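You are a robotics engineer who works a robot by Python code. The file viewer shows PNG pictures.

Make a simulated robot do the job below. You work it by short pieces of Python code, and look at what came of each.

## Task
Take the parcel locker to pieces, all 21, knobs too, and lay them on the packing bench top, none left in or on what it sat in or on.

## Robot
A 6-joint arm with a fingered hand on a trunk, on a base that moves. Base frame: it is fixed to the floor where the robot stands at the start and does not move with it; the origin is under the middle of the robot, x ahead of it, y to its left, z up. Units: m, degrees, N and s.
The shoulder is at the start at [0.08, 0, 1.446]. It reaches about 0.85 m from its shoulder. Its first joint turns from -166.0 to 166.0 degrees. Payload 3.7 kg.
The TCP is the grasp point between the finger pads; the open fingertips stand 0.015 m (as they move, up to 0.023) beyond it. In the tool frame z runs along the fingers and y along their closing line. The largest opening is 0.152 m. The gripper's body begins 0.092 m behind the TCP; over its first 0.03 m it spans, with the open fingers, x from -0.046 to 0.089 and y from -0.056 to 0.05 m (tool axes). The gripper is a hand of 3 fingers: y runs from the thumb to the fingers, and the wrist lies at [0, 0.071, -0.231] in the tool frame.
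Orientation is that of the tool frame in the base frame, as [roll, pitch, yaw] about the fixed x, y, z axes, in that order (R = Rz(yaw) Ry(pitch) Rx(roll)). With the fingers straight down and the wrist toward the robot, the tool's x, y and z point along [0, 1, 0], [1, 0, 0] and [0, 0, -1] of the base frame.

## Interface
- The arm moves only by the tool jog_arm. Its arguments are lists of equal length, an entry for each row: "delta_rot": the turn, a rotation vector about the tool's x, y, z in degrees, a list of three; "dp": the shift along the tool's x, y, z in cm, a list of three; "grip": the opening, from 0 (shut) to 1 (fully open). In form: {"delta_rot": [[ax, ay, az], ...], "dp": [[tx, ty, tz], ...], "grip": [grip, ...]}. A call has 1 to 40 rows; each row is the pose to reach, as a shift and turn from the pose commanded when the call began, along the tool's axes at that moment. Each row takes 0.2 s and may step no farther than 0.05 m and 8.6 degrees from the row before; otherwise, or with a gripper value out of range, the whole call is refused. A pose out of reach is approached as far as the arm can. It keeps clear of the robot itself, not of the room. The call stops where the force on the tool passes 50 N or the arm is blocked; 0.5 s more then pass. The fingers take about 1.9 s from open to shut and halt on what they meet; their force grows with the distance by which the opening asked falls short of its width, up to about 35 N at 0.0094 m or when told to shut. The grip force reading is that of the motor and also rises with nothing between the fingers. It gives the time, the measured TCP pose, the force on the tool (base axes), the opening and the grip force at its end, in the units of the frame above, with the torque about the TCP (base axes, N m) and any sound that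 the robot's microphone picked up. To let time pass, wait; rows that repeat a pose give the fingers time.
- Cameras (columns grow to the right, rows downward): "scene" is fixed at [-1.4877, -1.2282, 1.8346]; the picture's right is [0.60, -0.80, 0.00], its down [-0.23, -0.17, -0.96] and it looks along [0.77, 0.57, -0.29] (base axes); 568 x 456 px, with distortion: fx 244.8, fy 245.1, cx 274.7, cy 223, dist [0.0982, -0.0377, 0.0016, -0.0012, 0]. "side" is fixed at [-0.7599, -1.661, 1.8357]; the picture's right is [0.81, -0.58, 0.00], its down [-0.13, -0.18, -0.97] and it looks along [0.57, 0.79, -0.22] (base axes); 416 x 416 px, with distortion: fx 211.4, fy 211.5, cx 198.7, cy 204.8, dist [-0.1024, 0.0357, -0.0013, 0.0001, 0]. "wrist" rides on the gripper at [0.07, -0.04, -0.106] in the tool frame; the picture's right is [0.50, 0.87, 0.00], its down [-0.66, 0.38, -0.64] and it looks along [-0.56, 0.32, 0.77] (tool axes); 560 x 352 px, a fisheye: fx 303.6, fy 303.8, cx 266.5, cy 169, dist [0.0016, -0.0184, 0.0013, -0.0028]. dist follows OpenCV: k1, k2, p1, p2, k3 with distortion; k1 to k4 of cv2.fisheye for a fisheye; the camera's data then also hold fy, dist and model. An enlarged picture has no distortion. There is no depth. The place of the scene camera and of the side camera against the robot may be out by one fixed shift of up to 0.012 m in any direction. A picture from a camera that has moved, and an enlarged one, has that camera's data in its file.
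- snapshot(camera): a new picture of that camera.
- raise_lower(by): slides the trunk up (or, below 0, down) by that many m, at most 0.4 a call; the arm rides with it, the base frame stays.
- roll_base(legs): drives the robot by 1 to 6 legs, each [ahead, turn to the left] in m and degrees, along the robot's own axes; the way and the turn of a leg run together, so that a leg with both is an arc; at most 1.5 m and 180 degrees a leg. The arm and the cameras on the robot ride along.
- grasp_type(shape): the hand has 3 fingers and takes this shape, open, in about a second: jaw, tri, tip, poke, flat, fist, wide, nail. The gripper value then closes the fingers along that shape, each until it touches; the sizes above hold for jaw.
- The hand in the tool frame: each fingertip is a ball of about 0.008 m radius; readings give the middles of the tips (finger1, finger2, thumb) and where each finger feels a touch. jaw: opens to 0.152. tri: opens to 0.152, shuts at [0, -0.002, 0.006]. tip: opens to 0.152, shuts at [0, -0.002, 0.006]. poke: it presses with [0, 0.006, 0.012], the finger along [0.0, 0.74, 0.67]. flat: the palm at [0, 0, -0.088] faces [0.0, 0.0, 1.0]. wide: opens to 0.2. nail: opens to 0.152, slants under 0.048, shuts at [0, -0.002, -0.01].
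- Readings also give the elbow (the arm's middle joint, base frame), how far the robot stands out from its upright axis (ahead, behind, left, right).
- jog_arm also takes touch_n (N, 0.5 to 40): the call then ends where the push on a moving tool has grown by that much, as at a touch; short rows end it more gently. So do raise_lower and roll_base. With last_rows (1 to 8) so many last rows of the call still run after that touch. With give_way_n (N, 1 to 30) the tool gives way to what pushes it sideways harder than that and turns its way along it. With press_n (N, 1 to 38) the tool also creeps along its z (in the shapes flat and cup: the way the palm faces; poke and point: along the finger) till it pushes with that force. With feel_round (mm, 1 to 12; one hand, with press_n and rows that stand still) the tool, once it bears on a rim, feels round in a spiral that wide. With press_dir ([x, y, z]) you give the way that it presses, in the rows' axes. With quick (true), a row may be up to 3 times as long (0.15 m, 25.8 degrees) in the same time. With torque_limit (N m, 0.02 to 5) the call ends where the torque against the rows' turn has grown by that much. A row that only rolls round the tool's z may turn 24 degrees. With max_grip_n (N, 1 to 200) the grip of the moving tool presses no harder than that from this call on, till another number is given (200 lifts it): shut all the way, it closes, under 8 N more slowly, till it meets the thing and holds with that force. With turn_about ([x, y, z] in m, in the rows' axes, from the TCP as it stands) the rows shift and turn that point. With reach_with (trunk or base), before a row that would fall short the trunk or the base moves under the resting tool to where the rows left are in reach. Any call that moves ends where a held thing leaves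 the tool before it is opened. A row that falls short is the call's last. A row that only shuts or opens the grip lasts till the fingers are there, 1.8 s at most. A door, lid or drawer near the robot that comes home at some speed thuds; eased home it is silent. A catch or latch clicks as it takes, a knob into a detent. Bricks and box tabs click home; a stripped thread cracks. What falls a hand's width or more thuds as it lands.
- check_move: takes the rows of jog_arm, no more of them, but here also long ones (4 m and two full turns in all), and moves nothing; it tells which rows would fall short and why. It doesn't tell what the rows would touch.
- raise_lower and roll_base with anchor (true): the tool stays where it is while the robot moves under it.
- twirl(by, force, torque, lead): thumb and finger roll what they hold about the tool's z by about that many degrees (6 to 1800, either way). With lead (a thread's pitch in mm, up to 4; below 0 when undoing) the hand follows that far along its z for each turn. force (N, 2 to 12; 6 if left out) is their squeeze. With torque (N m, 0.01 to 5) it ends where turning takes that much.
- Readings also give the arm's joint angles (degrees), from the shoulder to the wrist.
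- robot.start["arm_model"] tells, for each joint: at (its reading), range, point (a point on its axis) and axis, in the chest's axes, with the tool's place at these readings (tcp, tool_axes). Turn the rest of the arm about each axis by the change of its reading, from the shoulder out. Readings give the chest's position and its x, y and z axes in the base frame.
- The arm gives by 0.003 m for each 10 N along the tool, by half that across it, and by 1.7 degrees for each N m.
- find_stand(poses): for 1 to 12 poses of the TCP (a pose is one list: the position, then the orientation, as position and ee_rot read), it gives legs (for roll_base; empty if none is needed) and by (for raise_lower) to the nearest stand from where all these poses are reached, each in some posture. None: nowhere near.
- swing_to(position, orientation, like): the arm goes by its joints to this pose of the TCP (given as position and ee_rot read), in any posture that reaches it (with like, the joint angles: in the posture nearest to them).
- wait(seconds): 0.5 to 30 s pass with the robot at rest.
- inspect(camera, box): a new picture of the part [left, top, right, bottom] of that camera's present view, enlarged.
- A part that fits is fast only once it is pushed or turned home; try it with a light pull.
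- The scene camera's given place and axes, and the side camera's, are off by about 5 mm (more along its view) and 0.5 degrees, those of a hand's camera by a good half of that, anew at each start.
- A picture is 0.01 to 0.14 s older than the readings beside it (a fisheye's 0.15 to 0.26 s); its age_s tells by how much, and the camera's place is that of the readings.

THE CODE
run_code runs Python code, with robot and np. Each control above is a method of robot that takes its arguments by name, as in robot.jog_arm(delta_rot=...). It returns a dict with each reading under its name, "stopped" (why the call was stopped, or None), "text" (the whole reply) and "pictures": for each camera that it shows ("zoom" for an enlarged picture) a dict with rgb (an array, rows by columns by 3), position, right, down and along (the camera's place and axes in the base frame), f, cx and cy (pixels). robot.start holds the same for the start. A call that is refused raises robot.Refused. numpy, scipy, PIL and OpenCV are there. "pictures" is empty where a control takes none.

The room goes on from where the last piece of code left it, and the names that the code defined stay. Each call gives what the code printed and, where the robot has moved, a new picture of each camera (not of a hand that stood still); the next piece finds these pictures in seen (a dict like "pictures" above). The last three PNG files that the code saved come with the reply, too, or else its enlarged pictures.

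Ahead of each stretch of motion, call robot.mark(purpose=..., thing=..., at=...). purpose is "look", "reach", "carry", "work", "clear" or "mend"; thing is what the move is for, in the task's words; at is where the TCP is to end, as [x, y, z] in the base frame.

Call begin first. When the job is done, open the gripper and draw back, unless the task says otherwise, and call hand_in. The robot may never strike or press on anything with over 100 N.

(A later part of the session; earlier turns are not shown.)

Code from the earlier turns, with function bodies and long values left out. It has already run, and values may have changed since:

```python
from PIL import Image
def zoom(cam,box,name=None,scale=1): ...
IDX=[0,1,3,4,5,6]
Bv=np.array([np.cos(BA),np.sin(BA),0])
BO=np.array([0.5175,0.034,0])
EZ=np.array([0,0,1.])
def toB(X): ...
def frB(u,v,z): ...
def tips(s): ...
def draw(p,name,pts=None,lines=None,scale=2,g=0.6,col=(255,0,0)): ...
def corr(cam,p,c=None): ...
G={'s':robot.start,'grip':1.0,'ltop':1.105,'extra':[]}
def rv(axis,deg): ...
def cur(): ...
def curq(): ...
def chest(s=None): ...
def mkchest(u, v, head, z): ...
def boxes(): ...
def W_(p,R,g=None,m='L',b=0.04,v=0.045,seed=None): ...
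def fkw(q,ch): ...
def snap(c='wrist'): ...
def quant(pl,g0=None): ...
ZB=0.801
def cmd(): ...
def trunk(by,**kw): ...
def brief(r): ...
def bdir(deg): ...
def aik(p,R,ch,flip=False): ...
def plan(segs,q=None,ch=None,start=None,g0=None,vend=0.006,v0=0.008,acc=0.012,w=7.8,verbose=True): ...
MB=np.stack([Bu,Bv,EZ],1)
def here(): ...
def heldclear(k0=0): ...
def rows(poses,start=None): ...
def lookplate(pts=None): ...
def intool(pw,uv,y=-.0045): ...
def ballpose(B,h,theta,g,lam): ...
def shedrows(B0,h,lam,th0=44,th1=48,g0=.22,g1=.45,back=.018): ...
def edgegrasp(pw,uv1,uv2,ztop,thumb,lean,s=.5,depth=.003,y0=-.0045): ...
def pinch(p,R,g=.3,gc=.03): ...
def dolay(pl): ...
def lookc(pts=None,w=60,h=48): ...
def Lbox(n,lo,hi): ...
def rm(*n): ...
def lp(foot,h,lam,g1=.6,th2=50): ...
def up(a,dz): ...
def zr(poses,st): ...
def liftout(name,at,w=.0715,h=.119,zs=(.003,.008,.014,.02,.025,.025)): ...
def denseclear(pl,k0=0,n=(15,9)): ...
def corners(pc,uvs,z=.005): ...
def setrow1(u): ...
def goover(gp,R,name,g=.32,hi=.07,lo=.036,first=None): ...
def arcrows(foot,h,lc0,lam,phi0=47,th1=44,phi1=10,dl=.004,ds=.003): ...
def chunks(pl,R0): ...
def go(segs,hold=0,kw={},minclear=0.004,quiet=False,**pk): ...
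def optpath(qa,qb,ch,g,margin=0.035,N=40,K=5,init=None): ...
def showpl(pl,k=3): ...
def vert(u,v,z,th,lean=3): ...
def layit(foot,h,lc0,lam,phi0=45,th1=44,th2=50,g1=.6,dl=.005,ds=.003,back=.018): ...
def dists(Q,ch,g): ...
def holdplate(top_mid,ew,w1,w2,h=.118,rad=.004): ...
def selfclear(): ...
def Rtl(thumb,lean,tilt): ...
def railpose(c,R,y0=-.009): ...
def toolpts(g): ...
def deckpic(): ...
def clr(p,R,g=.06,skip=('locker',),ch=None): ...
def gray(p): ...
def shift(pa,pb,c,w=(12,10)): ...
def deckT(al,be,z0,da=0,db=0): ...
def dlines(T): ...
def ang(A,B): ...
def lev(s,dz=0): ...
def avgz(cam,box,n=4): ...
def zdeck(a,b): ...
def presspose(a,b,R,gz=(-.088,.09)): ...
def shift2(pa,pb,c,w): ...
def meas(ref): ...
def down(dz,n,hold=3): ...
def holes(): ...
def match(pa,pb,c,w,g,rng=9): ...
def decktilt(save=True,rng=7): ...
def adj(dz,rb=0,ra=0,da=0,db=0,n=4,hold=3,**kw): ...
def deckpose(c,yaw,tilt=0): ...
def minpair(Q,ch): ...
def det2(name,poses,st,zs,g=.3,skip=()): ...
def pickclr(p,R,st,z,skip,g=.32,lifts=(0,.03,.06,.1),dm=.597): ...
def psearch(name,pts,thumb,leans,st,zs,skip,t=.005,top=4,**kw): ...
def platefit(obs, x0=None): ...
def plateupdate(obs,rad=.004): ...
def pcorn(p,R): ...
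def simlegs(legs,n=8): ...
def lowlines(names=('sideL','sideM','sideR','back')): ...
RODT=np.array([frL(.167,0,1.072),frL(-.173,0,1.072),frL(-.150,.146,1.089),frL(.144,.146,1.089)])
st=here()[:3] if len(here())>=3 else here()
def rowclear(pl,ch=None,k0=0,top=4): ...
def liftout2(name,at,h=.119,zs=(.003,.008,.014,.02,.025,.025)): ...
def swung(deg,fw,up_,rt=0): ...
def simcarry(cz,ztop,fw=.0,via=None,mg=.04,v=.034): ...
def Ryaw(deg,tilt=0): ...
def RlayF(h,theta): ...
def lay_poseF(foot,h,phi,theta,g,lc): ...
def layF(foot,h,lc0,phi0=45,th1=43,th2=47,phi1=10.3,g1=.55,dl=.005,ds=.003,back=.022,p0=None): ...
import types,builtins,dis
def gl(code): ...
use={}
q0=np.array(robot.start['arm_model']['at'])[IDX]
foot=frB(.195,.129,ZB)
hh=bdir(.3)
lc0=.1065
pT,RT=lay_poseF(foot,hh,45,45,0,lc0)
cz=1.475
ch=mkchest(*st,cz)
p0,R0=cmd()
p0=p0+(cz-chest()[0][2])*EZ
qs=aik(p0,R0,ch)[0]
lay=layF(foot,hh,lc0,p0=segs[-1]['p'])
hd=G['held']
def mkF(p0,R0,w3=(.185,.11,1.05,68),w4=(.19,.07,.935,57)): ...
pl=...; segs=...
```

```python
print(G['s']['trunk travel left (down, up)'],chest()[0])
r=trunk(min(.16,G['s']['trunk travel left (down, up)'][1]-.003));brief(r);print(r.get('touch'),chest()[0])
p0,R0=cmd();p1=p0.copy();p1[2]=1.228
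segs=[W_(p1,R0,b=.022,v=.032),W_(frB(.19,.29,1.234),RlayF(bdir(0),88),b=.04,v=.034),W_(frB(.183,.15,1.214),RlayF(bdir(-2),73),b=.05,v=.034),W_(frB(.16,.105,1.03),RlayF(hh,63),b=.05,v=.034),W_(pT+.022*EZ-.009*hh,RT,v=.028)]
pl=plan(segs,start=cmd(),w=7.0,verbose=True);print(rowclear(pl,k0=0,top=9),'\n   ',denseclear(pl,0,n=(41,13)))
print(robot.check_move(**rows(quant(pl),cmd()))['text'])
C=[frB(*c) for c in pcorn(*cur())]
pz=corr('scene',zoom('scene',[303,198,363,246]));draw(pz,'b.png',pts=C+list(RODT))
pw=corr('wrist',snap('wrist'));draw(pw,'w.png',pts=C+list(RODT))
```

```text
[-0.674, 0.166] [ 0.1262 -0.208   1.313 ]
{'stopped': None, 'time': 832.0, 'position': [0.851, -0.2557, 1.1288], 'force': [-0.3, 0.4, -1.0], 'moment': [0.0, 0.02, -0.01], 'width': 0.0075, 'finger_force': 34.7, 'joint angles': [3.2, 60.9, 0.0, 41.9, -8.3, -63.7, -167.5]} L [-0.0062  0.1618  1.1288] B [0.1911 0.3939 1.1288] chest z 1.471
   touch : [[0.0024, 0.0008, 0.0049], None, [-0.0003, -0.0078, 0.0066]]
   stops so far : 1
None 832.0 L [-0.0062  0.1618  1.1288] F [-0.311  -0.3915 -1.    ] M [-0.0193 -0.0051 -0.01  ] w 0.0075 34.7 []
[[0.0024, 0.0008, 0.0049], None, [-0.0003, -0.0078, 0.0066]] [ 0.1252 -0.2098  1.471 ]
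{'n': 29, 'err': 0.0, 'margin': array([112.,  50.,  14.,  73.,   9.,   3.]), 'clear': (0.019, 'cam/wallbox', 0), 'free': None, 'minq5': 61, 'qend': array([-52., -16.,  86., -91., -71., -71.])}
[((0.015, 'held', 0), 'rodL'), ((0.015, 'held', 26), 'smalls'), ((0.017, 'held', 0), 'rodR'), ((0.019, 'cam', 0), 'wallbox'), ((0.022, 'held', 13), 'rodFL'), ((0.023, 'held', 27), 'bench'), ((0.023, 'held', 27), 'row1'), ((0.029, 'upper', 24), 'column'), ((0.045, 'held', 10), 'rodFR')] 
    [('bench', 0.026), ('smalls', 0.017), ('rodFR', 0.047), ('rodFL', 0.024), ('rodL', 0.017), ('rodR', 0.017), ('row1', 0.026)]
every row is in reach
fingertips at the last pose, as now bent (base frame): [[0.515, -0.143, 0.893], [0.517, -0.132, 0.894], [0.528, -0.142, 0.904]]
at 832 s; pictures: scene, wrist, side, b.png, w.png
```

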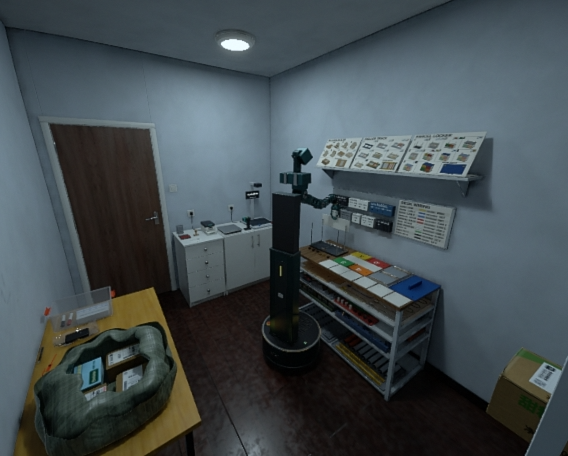

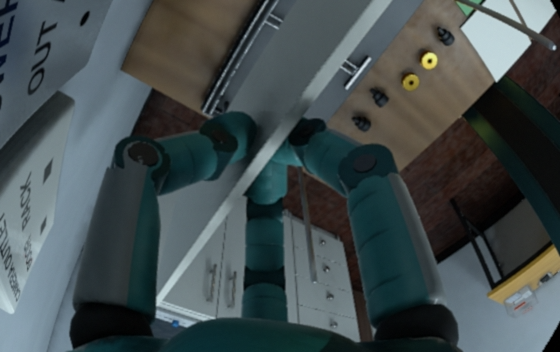

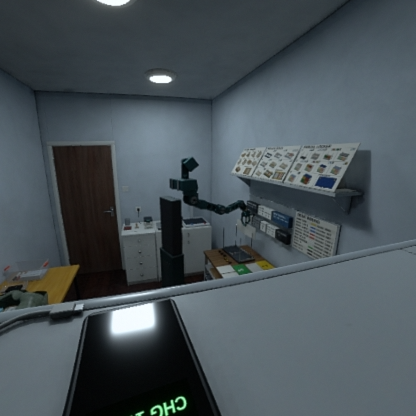

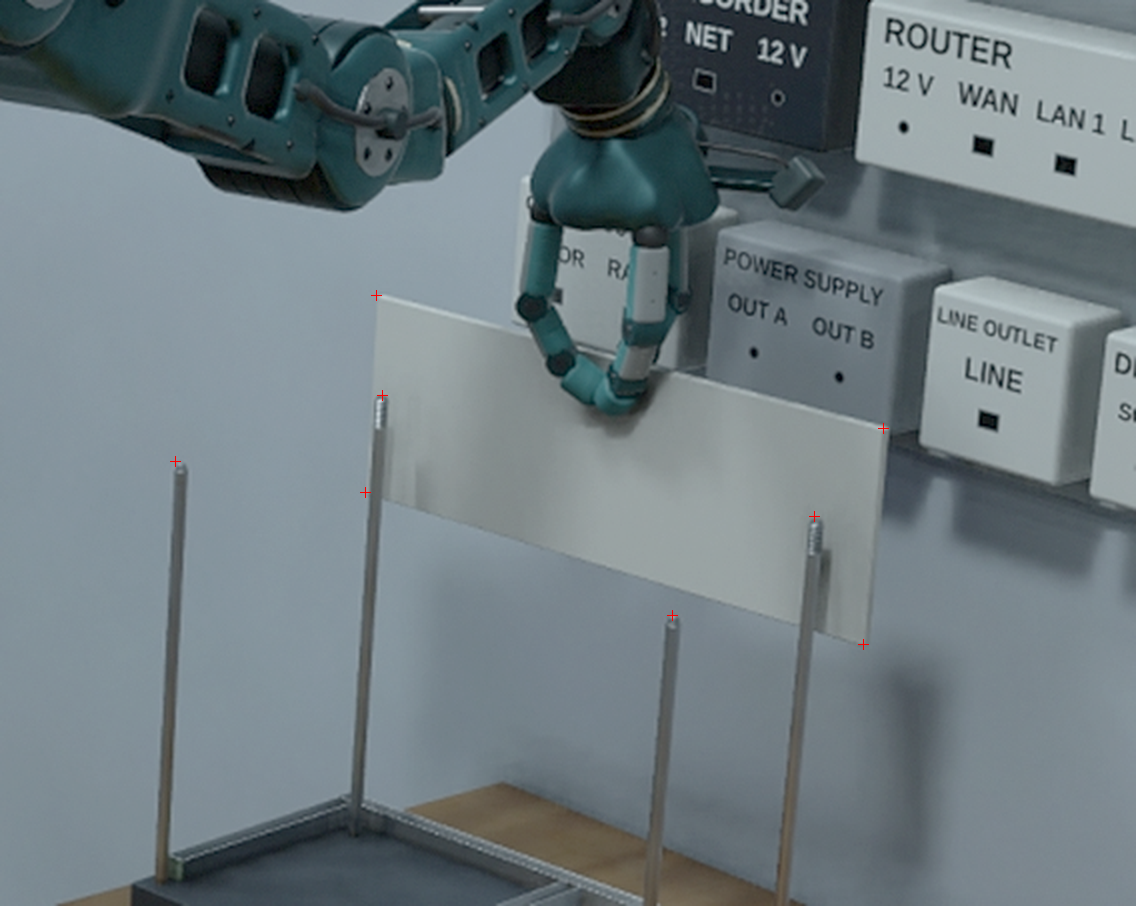

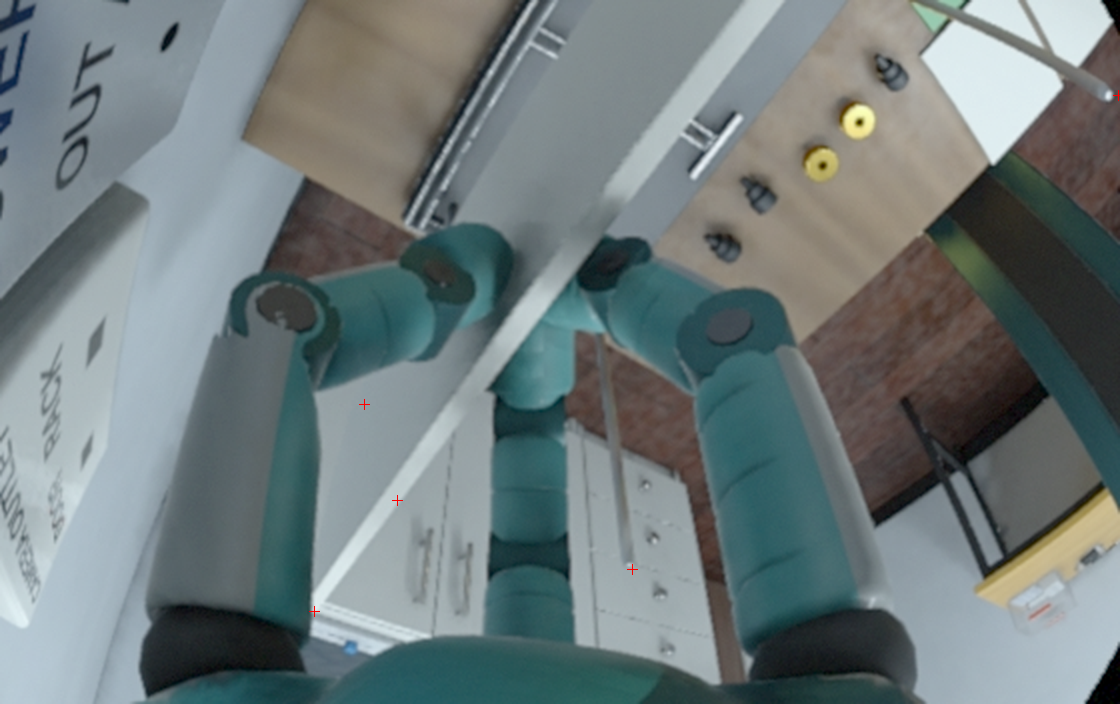

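```python
r=go(segs,quiet=True,w=7.0,hold=1);brief(r);print(r.get('touch'),r['fingertips'],chest()[0],curq().round())
pc=pcorn(*cur());print(pc);C=[frB(*c) for c in pc]
pz=corr('scene',zoom('scene',[285,226,345,274]));draw(pz,'b.png',pts=C)
ps=corr('side',zoom('side',[195,228,245,278]));draw(ps,'c.png',pts=C)
pw=corr('wrist',snap('wrist'));draw(pw,'w.png',pts=C)
```

```text
None 839.2 L [-0.0349 -0.1931  0.8978] F [-0.4468  0.9167 -2.3   ] M [-0.0316  0.0021 -0.03  ] w 0.0081 34.5 []
[[0.003, -0.0004, 0.0049], None, [0.0007, -0.0079, 0.0045]] [[0.005, 0.0037, 0.0048], [-0.0052, 0.0032, 0.002], [-0.0008, -0.013, 0.0055]] [ 0.1247 -0.2097  1.4711] [-52. -15.  85. -91. -72. -71.]
[array([0.0242, 0.0338, 0.91  ]), array([0.0233, 0.1183, 0.8261]), array([0.3672, 0.0346, 0.9073]), array([0.3663, 0.119 , 0.8234])]
at 839 s; pictures: scene, wrist, side, b.png, c.png, w.png
```

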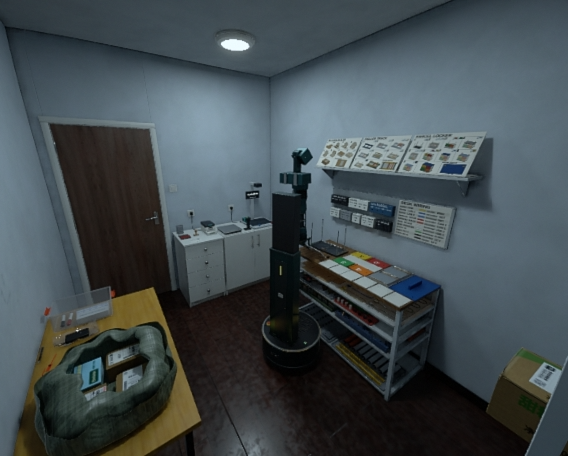

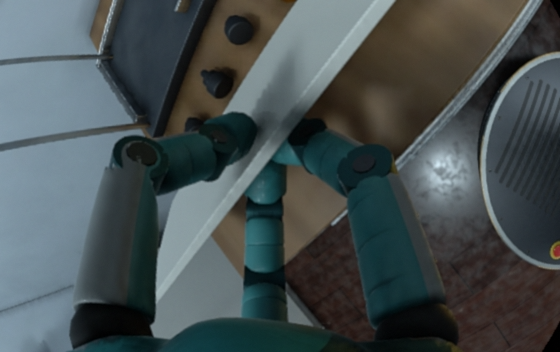

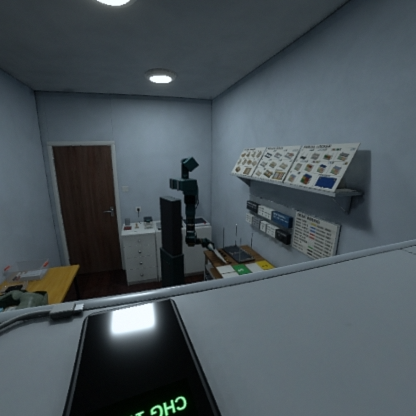

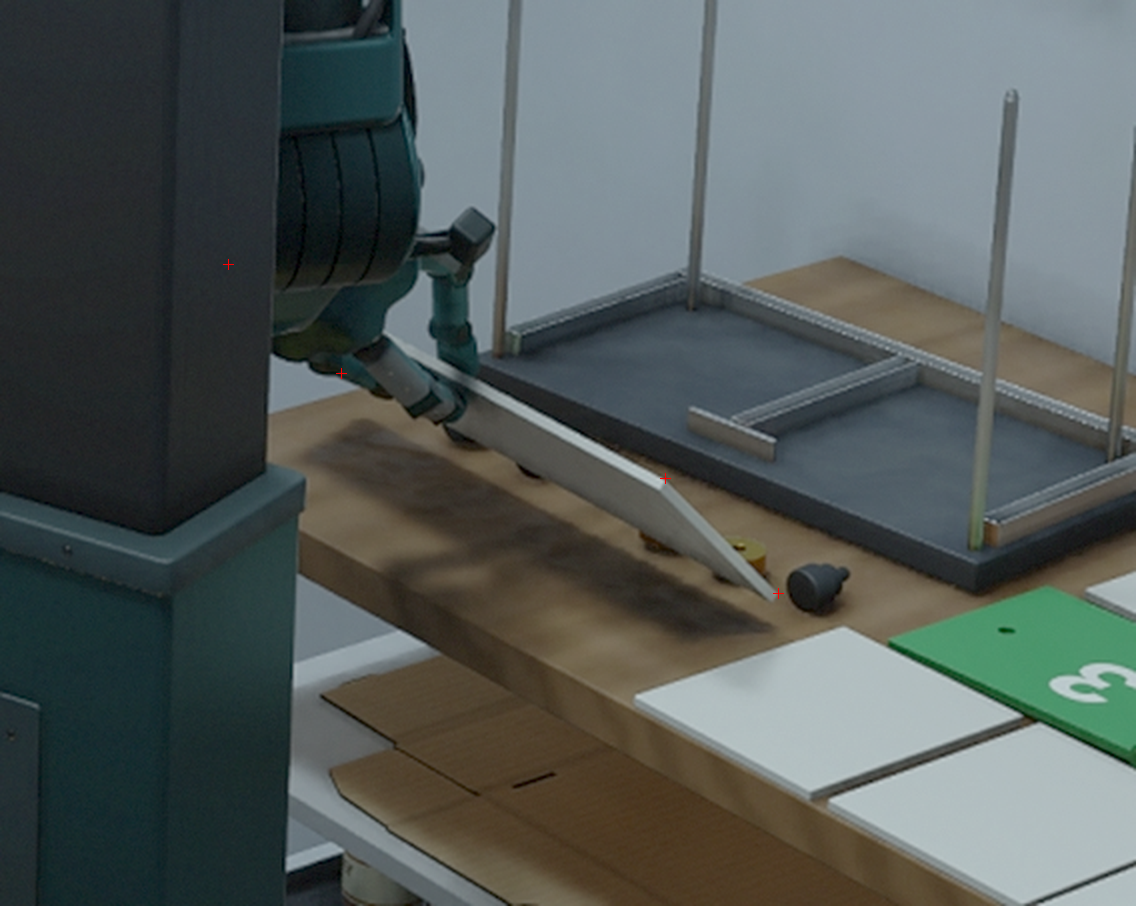

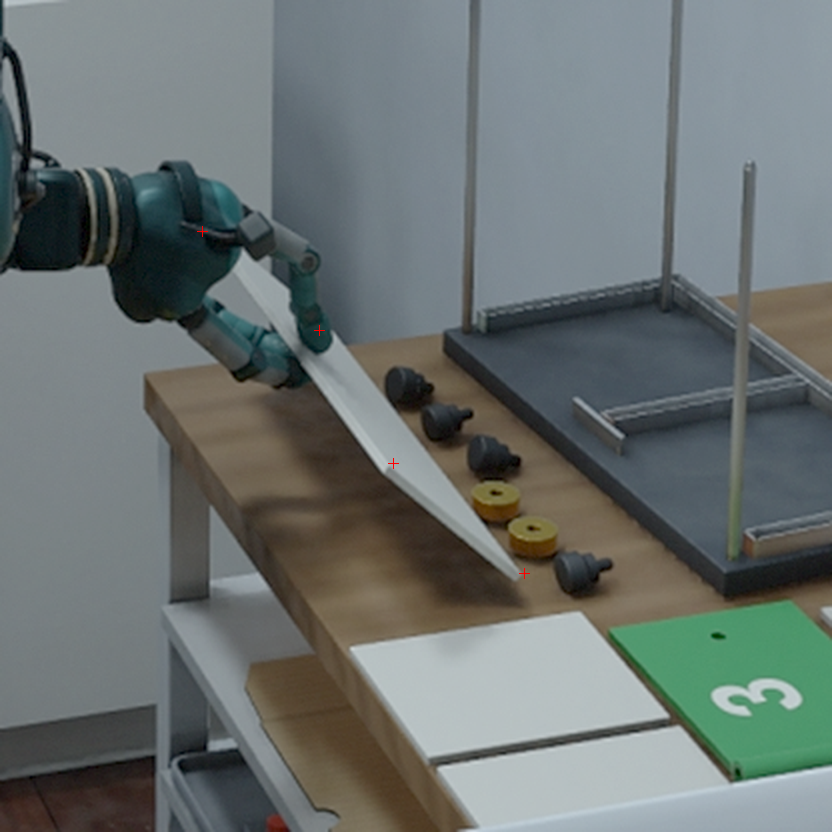

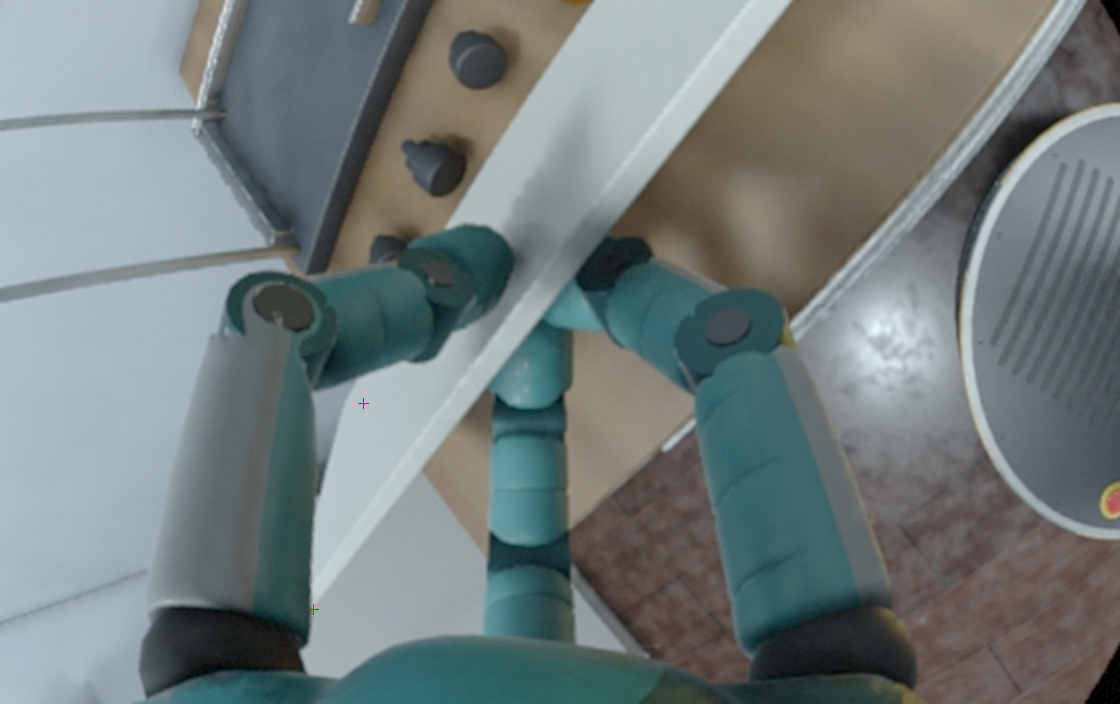

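```python
import copy;plate_bak=copy.deepcopy(G['plate']);g_=G['plate']
obs=[(pz,(661,484),(g_['w2'],0)),(pz,(773,597),(g_['w2'],g_['h'])),(ps,(386,467),(g_['w2'],0)),(ps,(517,578),(g_['w2'],g_['h'])),(pw,(772,2),(None,0)),(pw,(655,152),(None,0)),(pw,(420,452),(None,0)),(pw,(322,582),(None,0))]
plateupdate(obs,rad=.002)
print(pcorn(*cur()))
print('knobs from wrist');corners(pw,[(483,62),(440,170)],z=.011)
print('bench edge');corners(pw,[(1050,0),(800,318),(690,425),(575,530)],z=0)
print('side cam: knob heads, nuts, bench edge');corners(ps,[(397,385),(435,422),(480,455),(565,572)],z=.011);corners(ps,[(496,493),(532,528)],z=.012);corners(ps,[(146,374),(350,647)],z=0)
P_,R_=cur();g_=G['plate'];n=np.cross(g_['ew'],g_['dn']);n*=np.sign(-n[1])
fl=[P_+R_@(g_['top']+a*g_['ew']+g_['h']*g_['dn']+.0025*n) for a in (-g_['w1'],g_['w2'])];tl_=[P_+R_@(g_['top']+a*g_['ew']) for a in (-g_['w1'],g_['w2'])]
draw(pw,'w.png',lines=[fl,tl_])
```

```text
slid -0.7 along 0.4 mm, droop -0.0 spin -0.3 yaw 1.3 deg, y -0.0 [-1.  -0.2  0.2  0.9  0.3 -0.1  0.9 -0.2  0.5  0.7  0.3  0.1  0.1 -0.  -0.1 -0.2]
top [ 0.0004 -0.0049 -0.011 ] ew [1.    0.028 0.001] dn [-0.001 -0.003  1.   ]
[array([0.0245, 0.0365, 0.9126]), array([0.0242, 0.1209, 0.8287]), array([0.3674, 0.0307, 0.9055]), array([0.3671, 0.1151, 0.8217])]
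knobs from wrist
[0.1971 0.1642] [0.1449 0.1551] 
bench edge
[0.3502 0.0052] [0.2071 0.0013] [0.1474 0.0011] [ 0.0659 -0.0003] 
side cam: knob heads, nuts, bench edge
[0.09   0.1485] [0.1479 0.1521] [0.1993 0.1618] [0.353  0.1511] 
[0.2513 0.1505] [0.2993 0.1536] 
[0.0024 0.0009] [0.378  0.0053]
at 839 s; pictures: w.png
```

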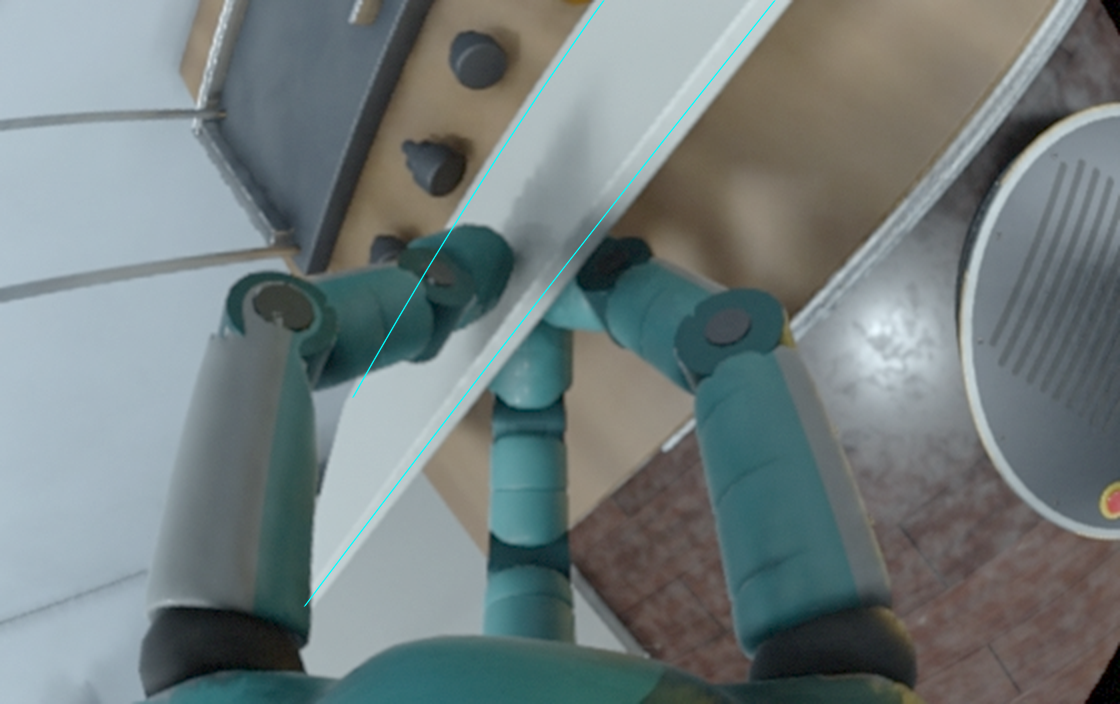

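```python
lc0=.107;lay=layF(foot,hh,lc0)
k0=len(lay)-16;out=[]
for i,(p_,R_,g_) in enumerate(lay):
    wgt=1. if i<=k0+2 else max(0,1-(i-k0-2)/3)
    if i<k0: wgt=min(1,(i+1)/max(k0,1))
    out.append((p_,R_@rv([0,0,1],-1.6*wgt),g_))
print(k0,pcorn(*out[k0][:2]))
c_=np.array(pcorn(*out[k0][:2]));assert abs(c_[1,2]-c_[3,2])<.002 and c_[[1,3],1].max()<.131 and c_[[1,3],2].min()>.802
r=dolay(out);print([toB(x) for x in tips(r)])
pz=corr('scene',zoom('scene',[288,228,348,276]));draw(pz,'b.png')
ps=corr('side',zoom('side',[195,232,245,282]));draw(ps,'c.png')
pw=corr('wrist',snap('wrist'));draw(pw,'w.png')
```

```text
1 [array([0.0259, 0.0414, 0.8899]), array([0.0254, 0.1258, 0.806 ]), array([0.3689, 0.0433, 0.8896]), array([0.3684, 0.1277, 0.8057])]
None 843.1 L [-0.0381 -0.2239  0.8336] F [-0.8453 -0.3247  0.4   ] M [ 0.0173 -0.0265  0.02  ] w 0.0825 0.0 []
None [0.1935 0.0477 0.8631]
[array([ 0.2364, -0.0068,  0.8122]), array([ 0.1503, -0.0082,  0.8119]), array([0.1935, 0.0477, 0.8631])]
at 843 s; pictures: scene, wrist, side, b.png, c.png, w.png
```

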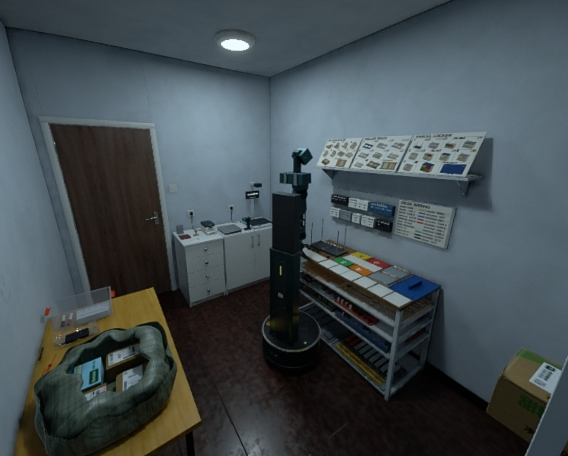

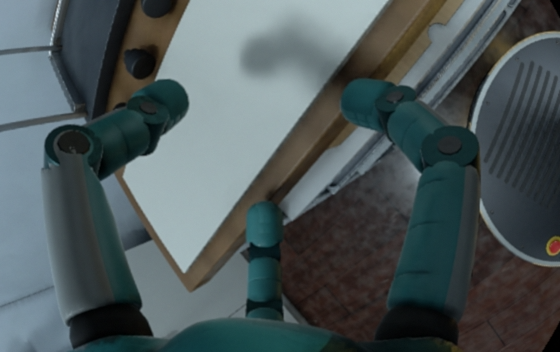

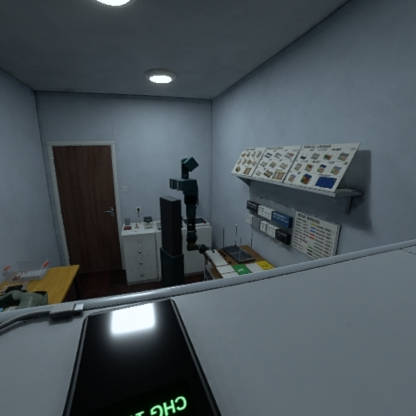

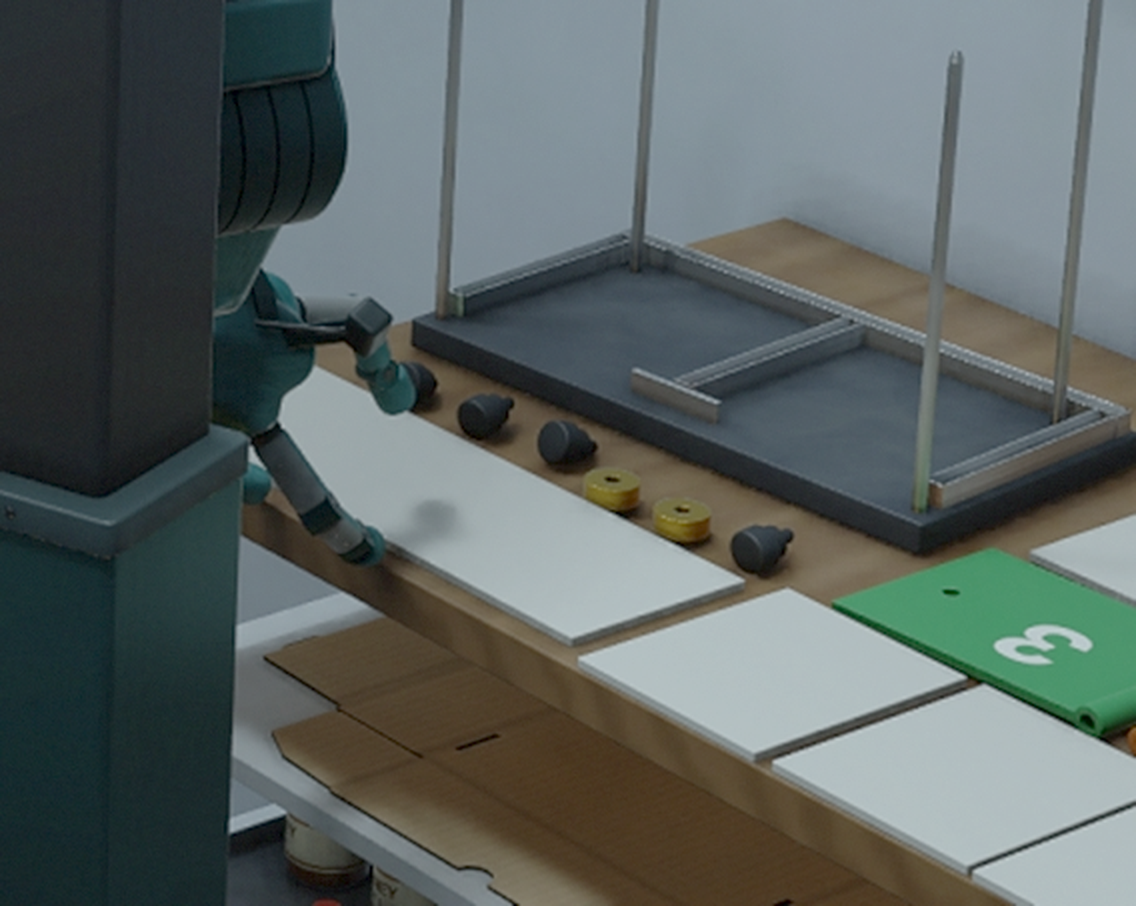

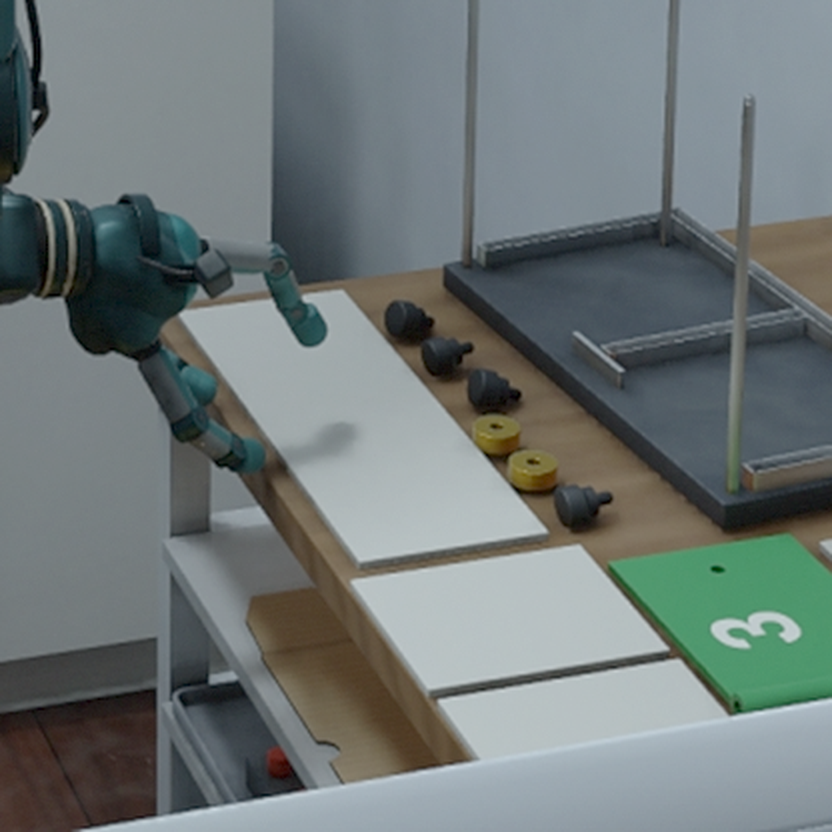

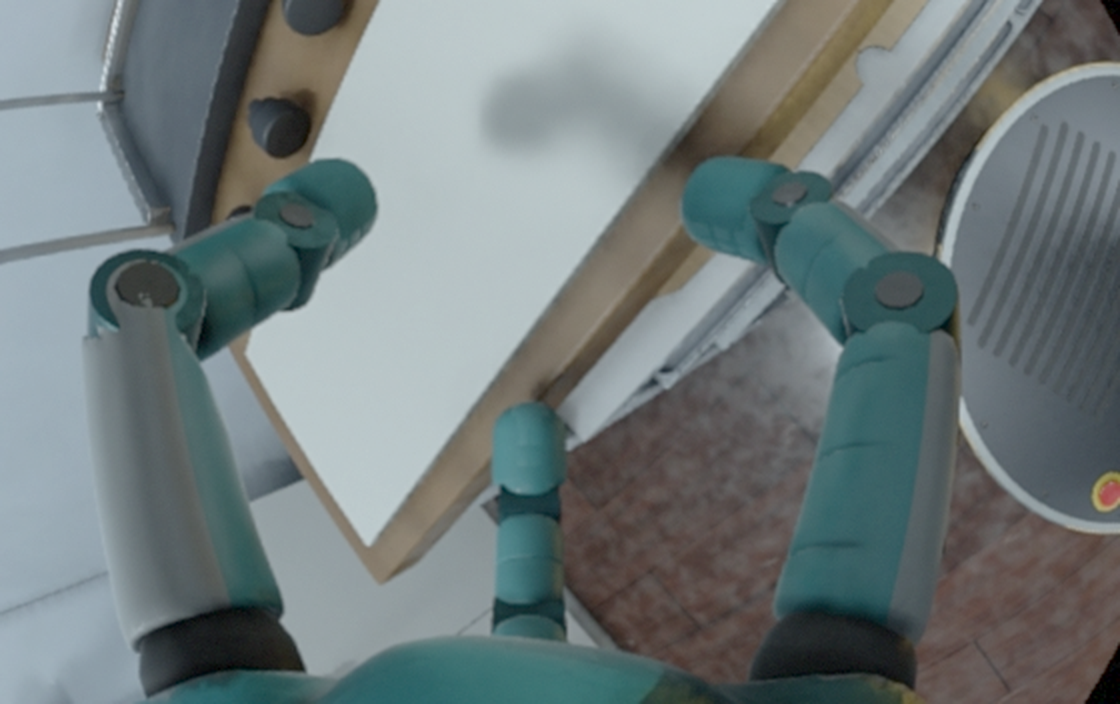

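```python
pz=zoom('scene',[400,128,490,182]);Image.fromarray(pz['rgb']).resize((pz['rgb'].shape[1]*2,pz['rgb'].shape[0]*2),Image.LANCZOS).save('a.png')
pz=zoom('side',[290,138,365,196]);Image.fromarray(pz['rgb']).resize((pz['rgb'].shape[1]*2,pz['rgb'].shape[0]*2),Image.LANCZOS).save('c.png')
pb=corr('scene',zoom('scene',[362,256,447,324]));draw(pb,'b.png')
```

```text
at 843 s; pictures: a.png, c.png, b.png
```

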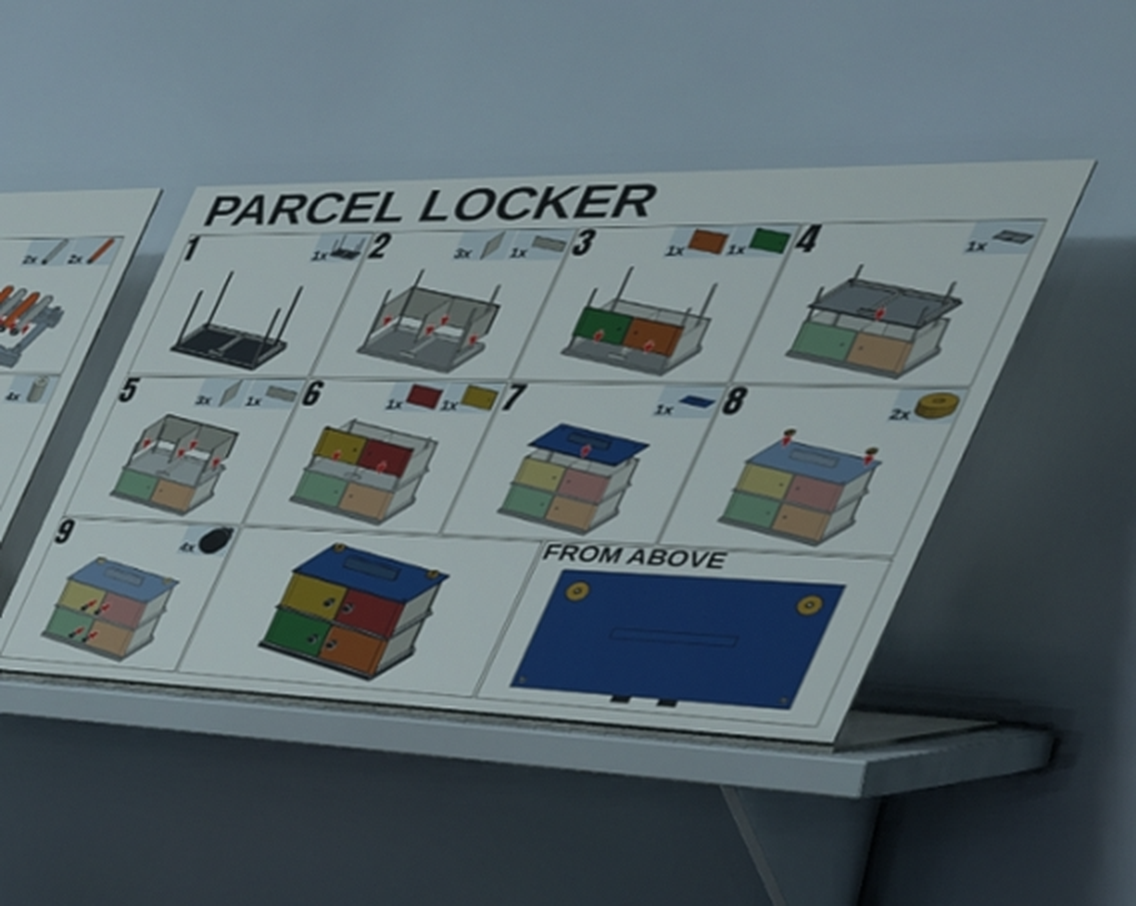

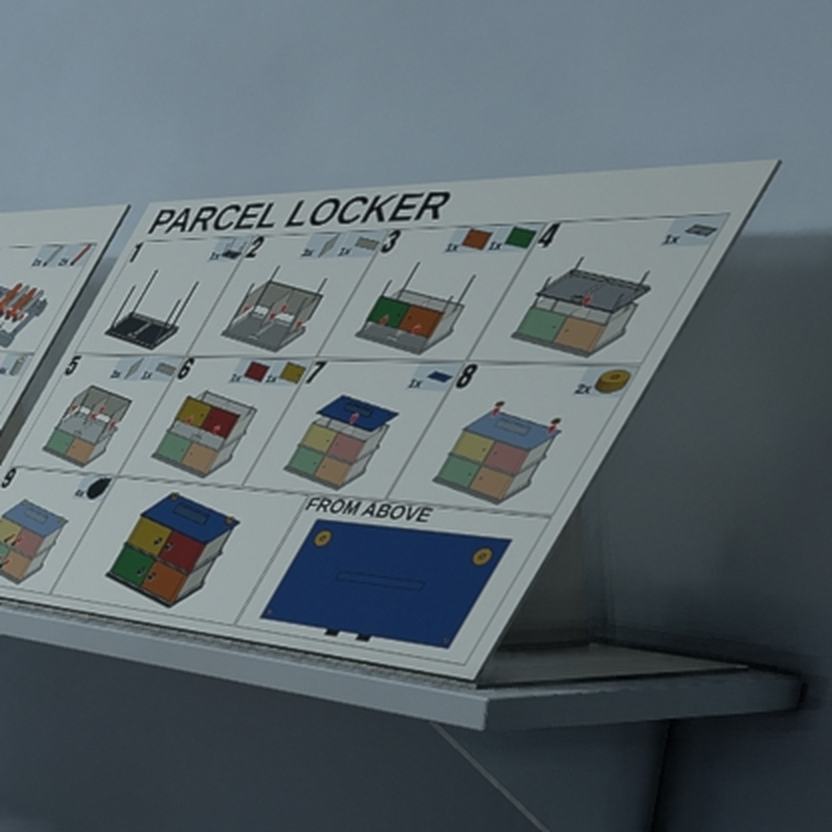

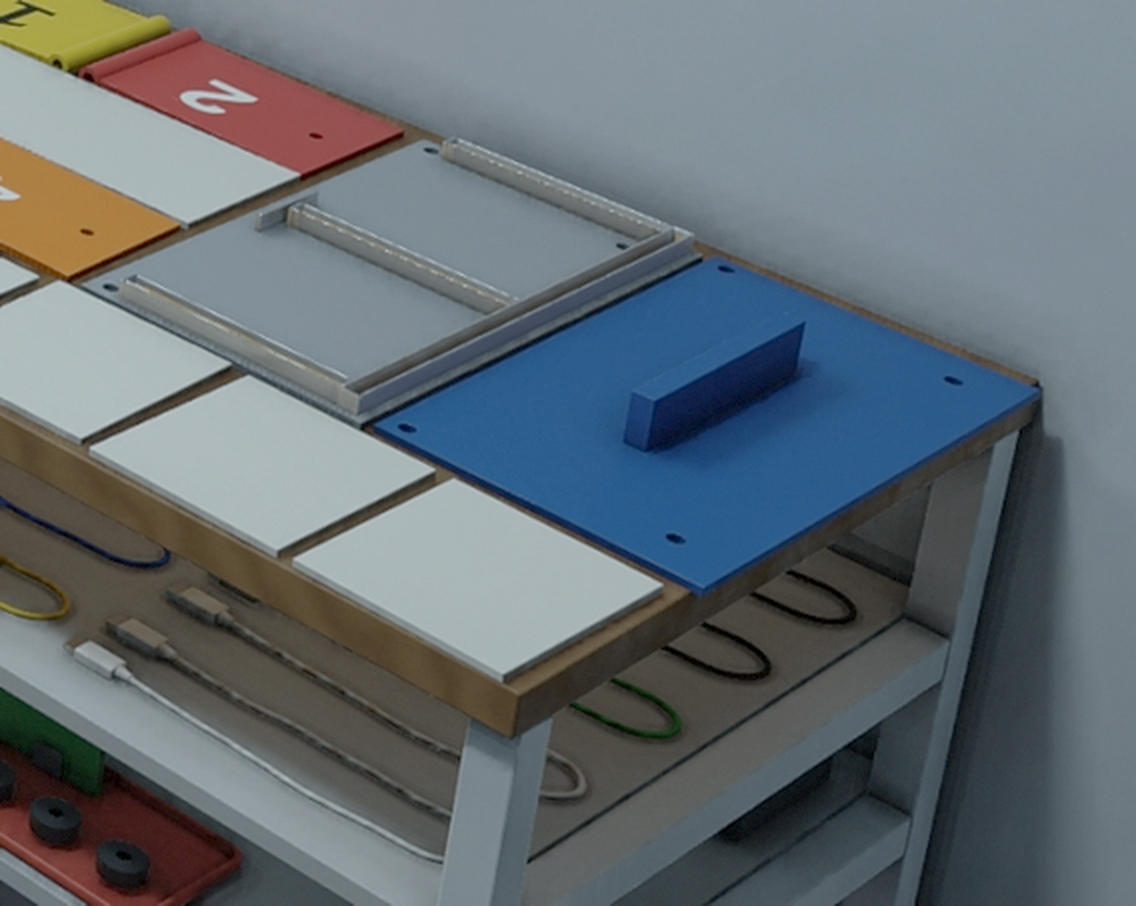

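```python
G['upright']=0;G['extra'].append(('back2',BO,MB,[.02,.005,ZB],[.37,.132,ZB+.005]));bn=[b[0] for b in boxes()]+['column']
p0,R0=cmd();best=None
for (u,v,z) in ((.10,-.03,1.02),(.12,0.,1.02),(.08,-.05,1.0),(.06,-.06,1.02)):
    segs=[W_(p0+.04*EZ-.008*Bv,R0,g=.7,b=.025,v=.03),W_(frB(u,v,z),R0,g=1.,v=.04)]
    pl=plan(segs,start=cmd(),w=7.0,verbose=False);rc=rowclear(pl,k0=3,top=4);print(u,v,z,G['info']['n'],G['info']['margin'],rc)
    sc_=[x[0][0] for x in rowclear(pl,k0=0,top=30) if x[1]=='column'][0]
    if best is None or sc_>best[0]+.005: best=(sc_,segs)
segs=best[1];print(best[0],toB(segs[-1]['p']));assert best[0]>.03
robot.mark(purpose='clear',thing='lower back panel',at=[float(x) for x in segs[-1]['p']])
r=go(segs,quiet=True,w=7.0,hold=1,minclear=-.03);brief(r)
pz=corr('scene',zoom('scene',[295,232,385,304]));draw(pz,'a.png')
ps=corr('side',zoom('side',[198,232,278,290]));draw(ps,'c.png')
pb=corr('scene',zoom('scene',[335,245,400,297]));draw(pb,'b.png')
```

```text
0.1 -0.03 1.02 9 [92. 51. 41. 75. 22. 72.] [((0.048, 'upper', 3), 'column'), ((0.072, 'tip', 3), 'back2'), ((0.075, 'tip', 3), 'bench'), ((0.148, 'tip', 3), 'smalls')]
0.12 0.0 1.02 8 [99. 51. 38. 75. 29. 71.] [((0.046, 'upper', 3), 'column'), ((0.081, 'tip', 3), 'back2'), ((0.084, 'tip', 3), 'bench'), ((0.156, 'tip', 3), 'smalls')]
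0.08 -0.05 1.0 9 [88. 51. 49. 75. 19. 77.] [((0.052, 'upper', 3), 'column'), ((0.072, 'tip', 3), 'back2'), ((0.074, 'tip', 3), 'bench'), ((0.148, 'tip', 3), 'smalls')]
0.06 -0.06 1.02 9 [87. 51. 49. 75. 17. 73.] [((0.055, 'upper', 3), 'column'), ((0.082, 'tip', 3), 'back2'), ((0.084, 'tip', 3), 'bench'), ((0.158, 'tip', 3), 'smalls')]
0.046 [ 0.1  -0.03  1.02]
None 845.4 L [-0.1342 -0.2515  1.0193] F [-0.8291  0.4031  0.3   ] M [ 0.0193  0.0051 -0.01  ] w 0.1519 0.1 []
at 845 s; pictures: scene, wrist, side, a.png, c.png, b.png
```

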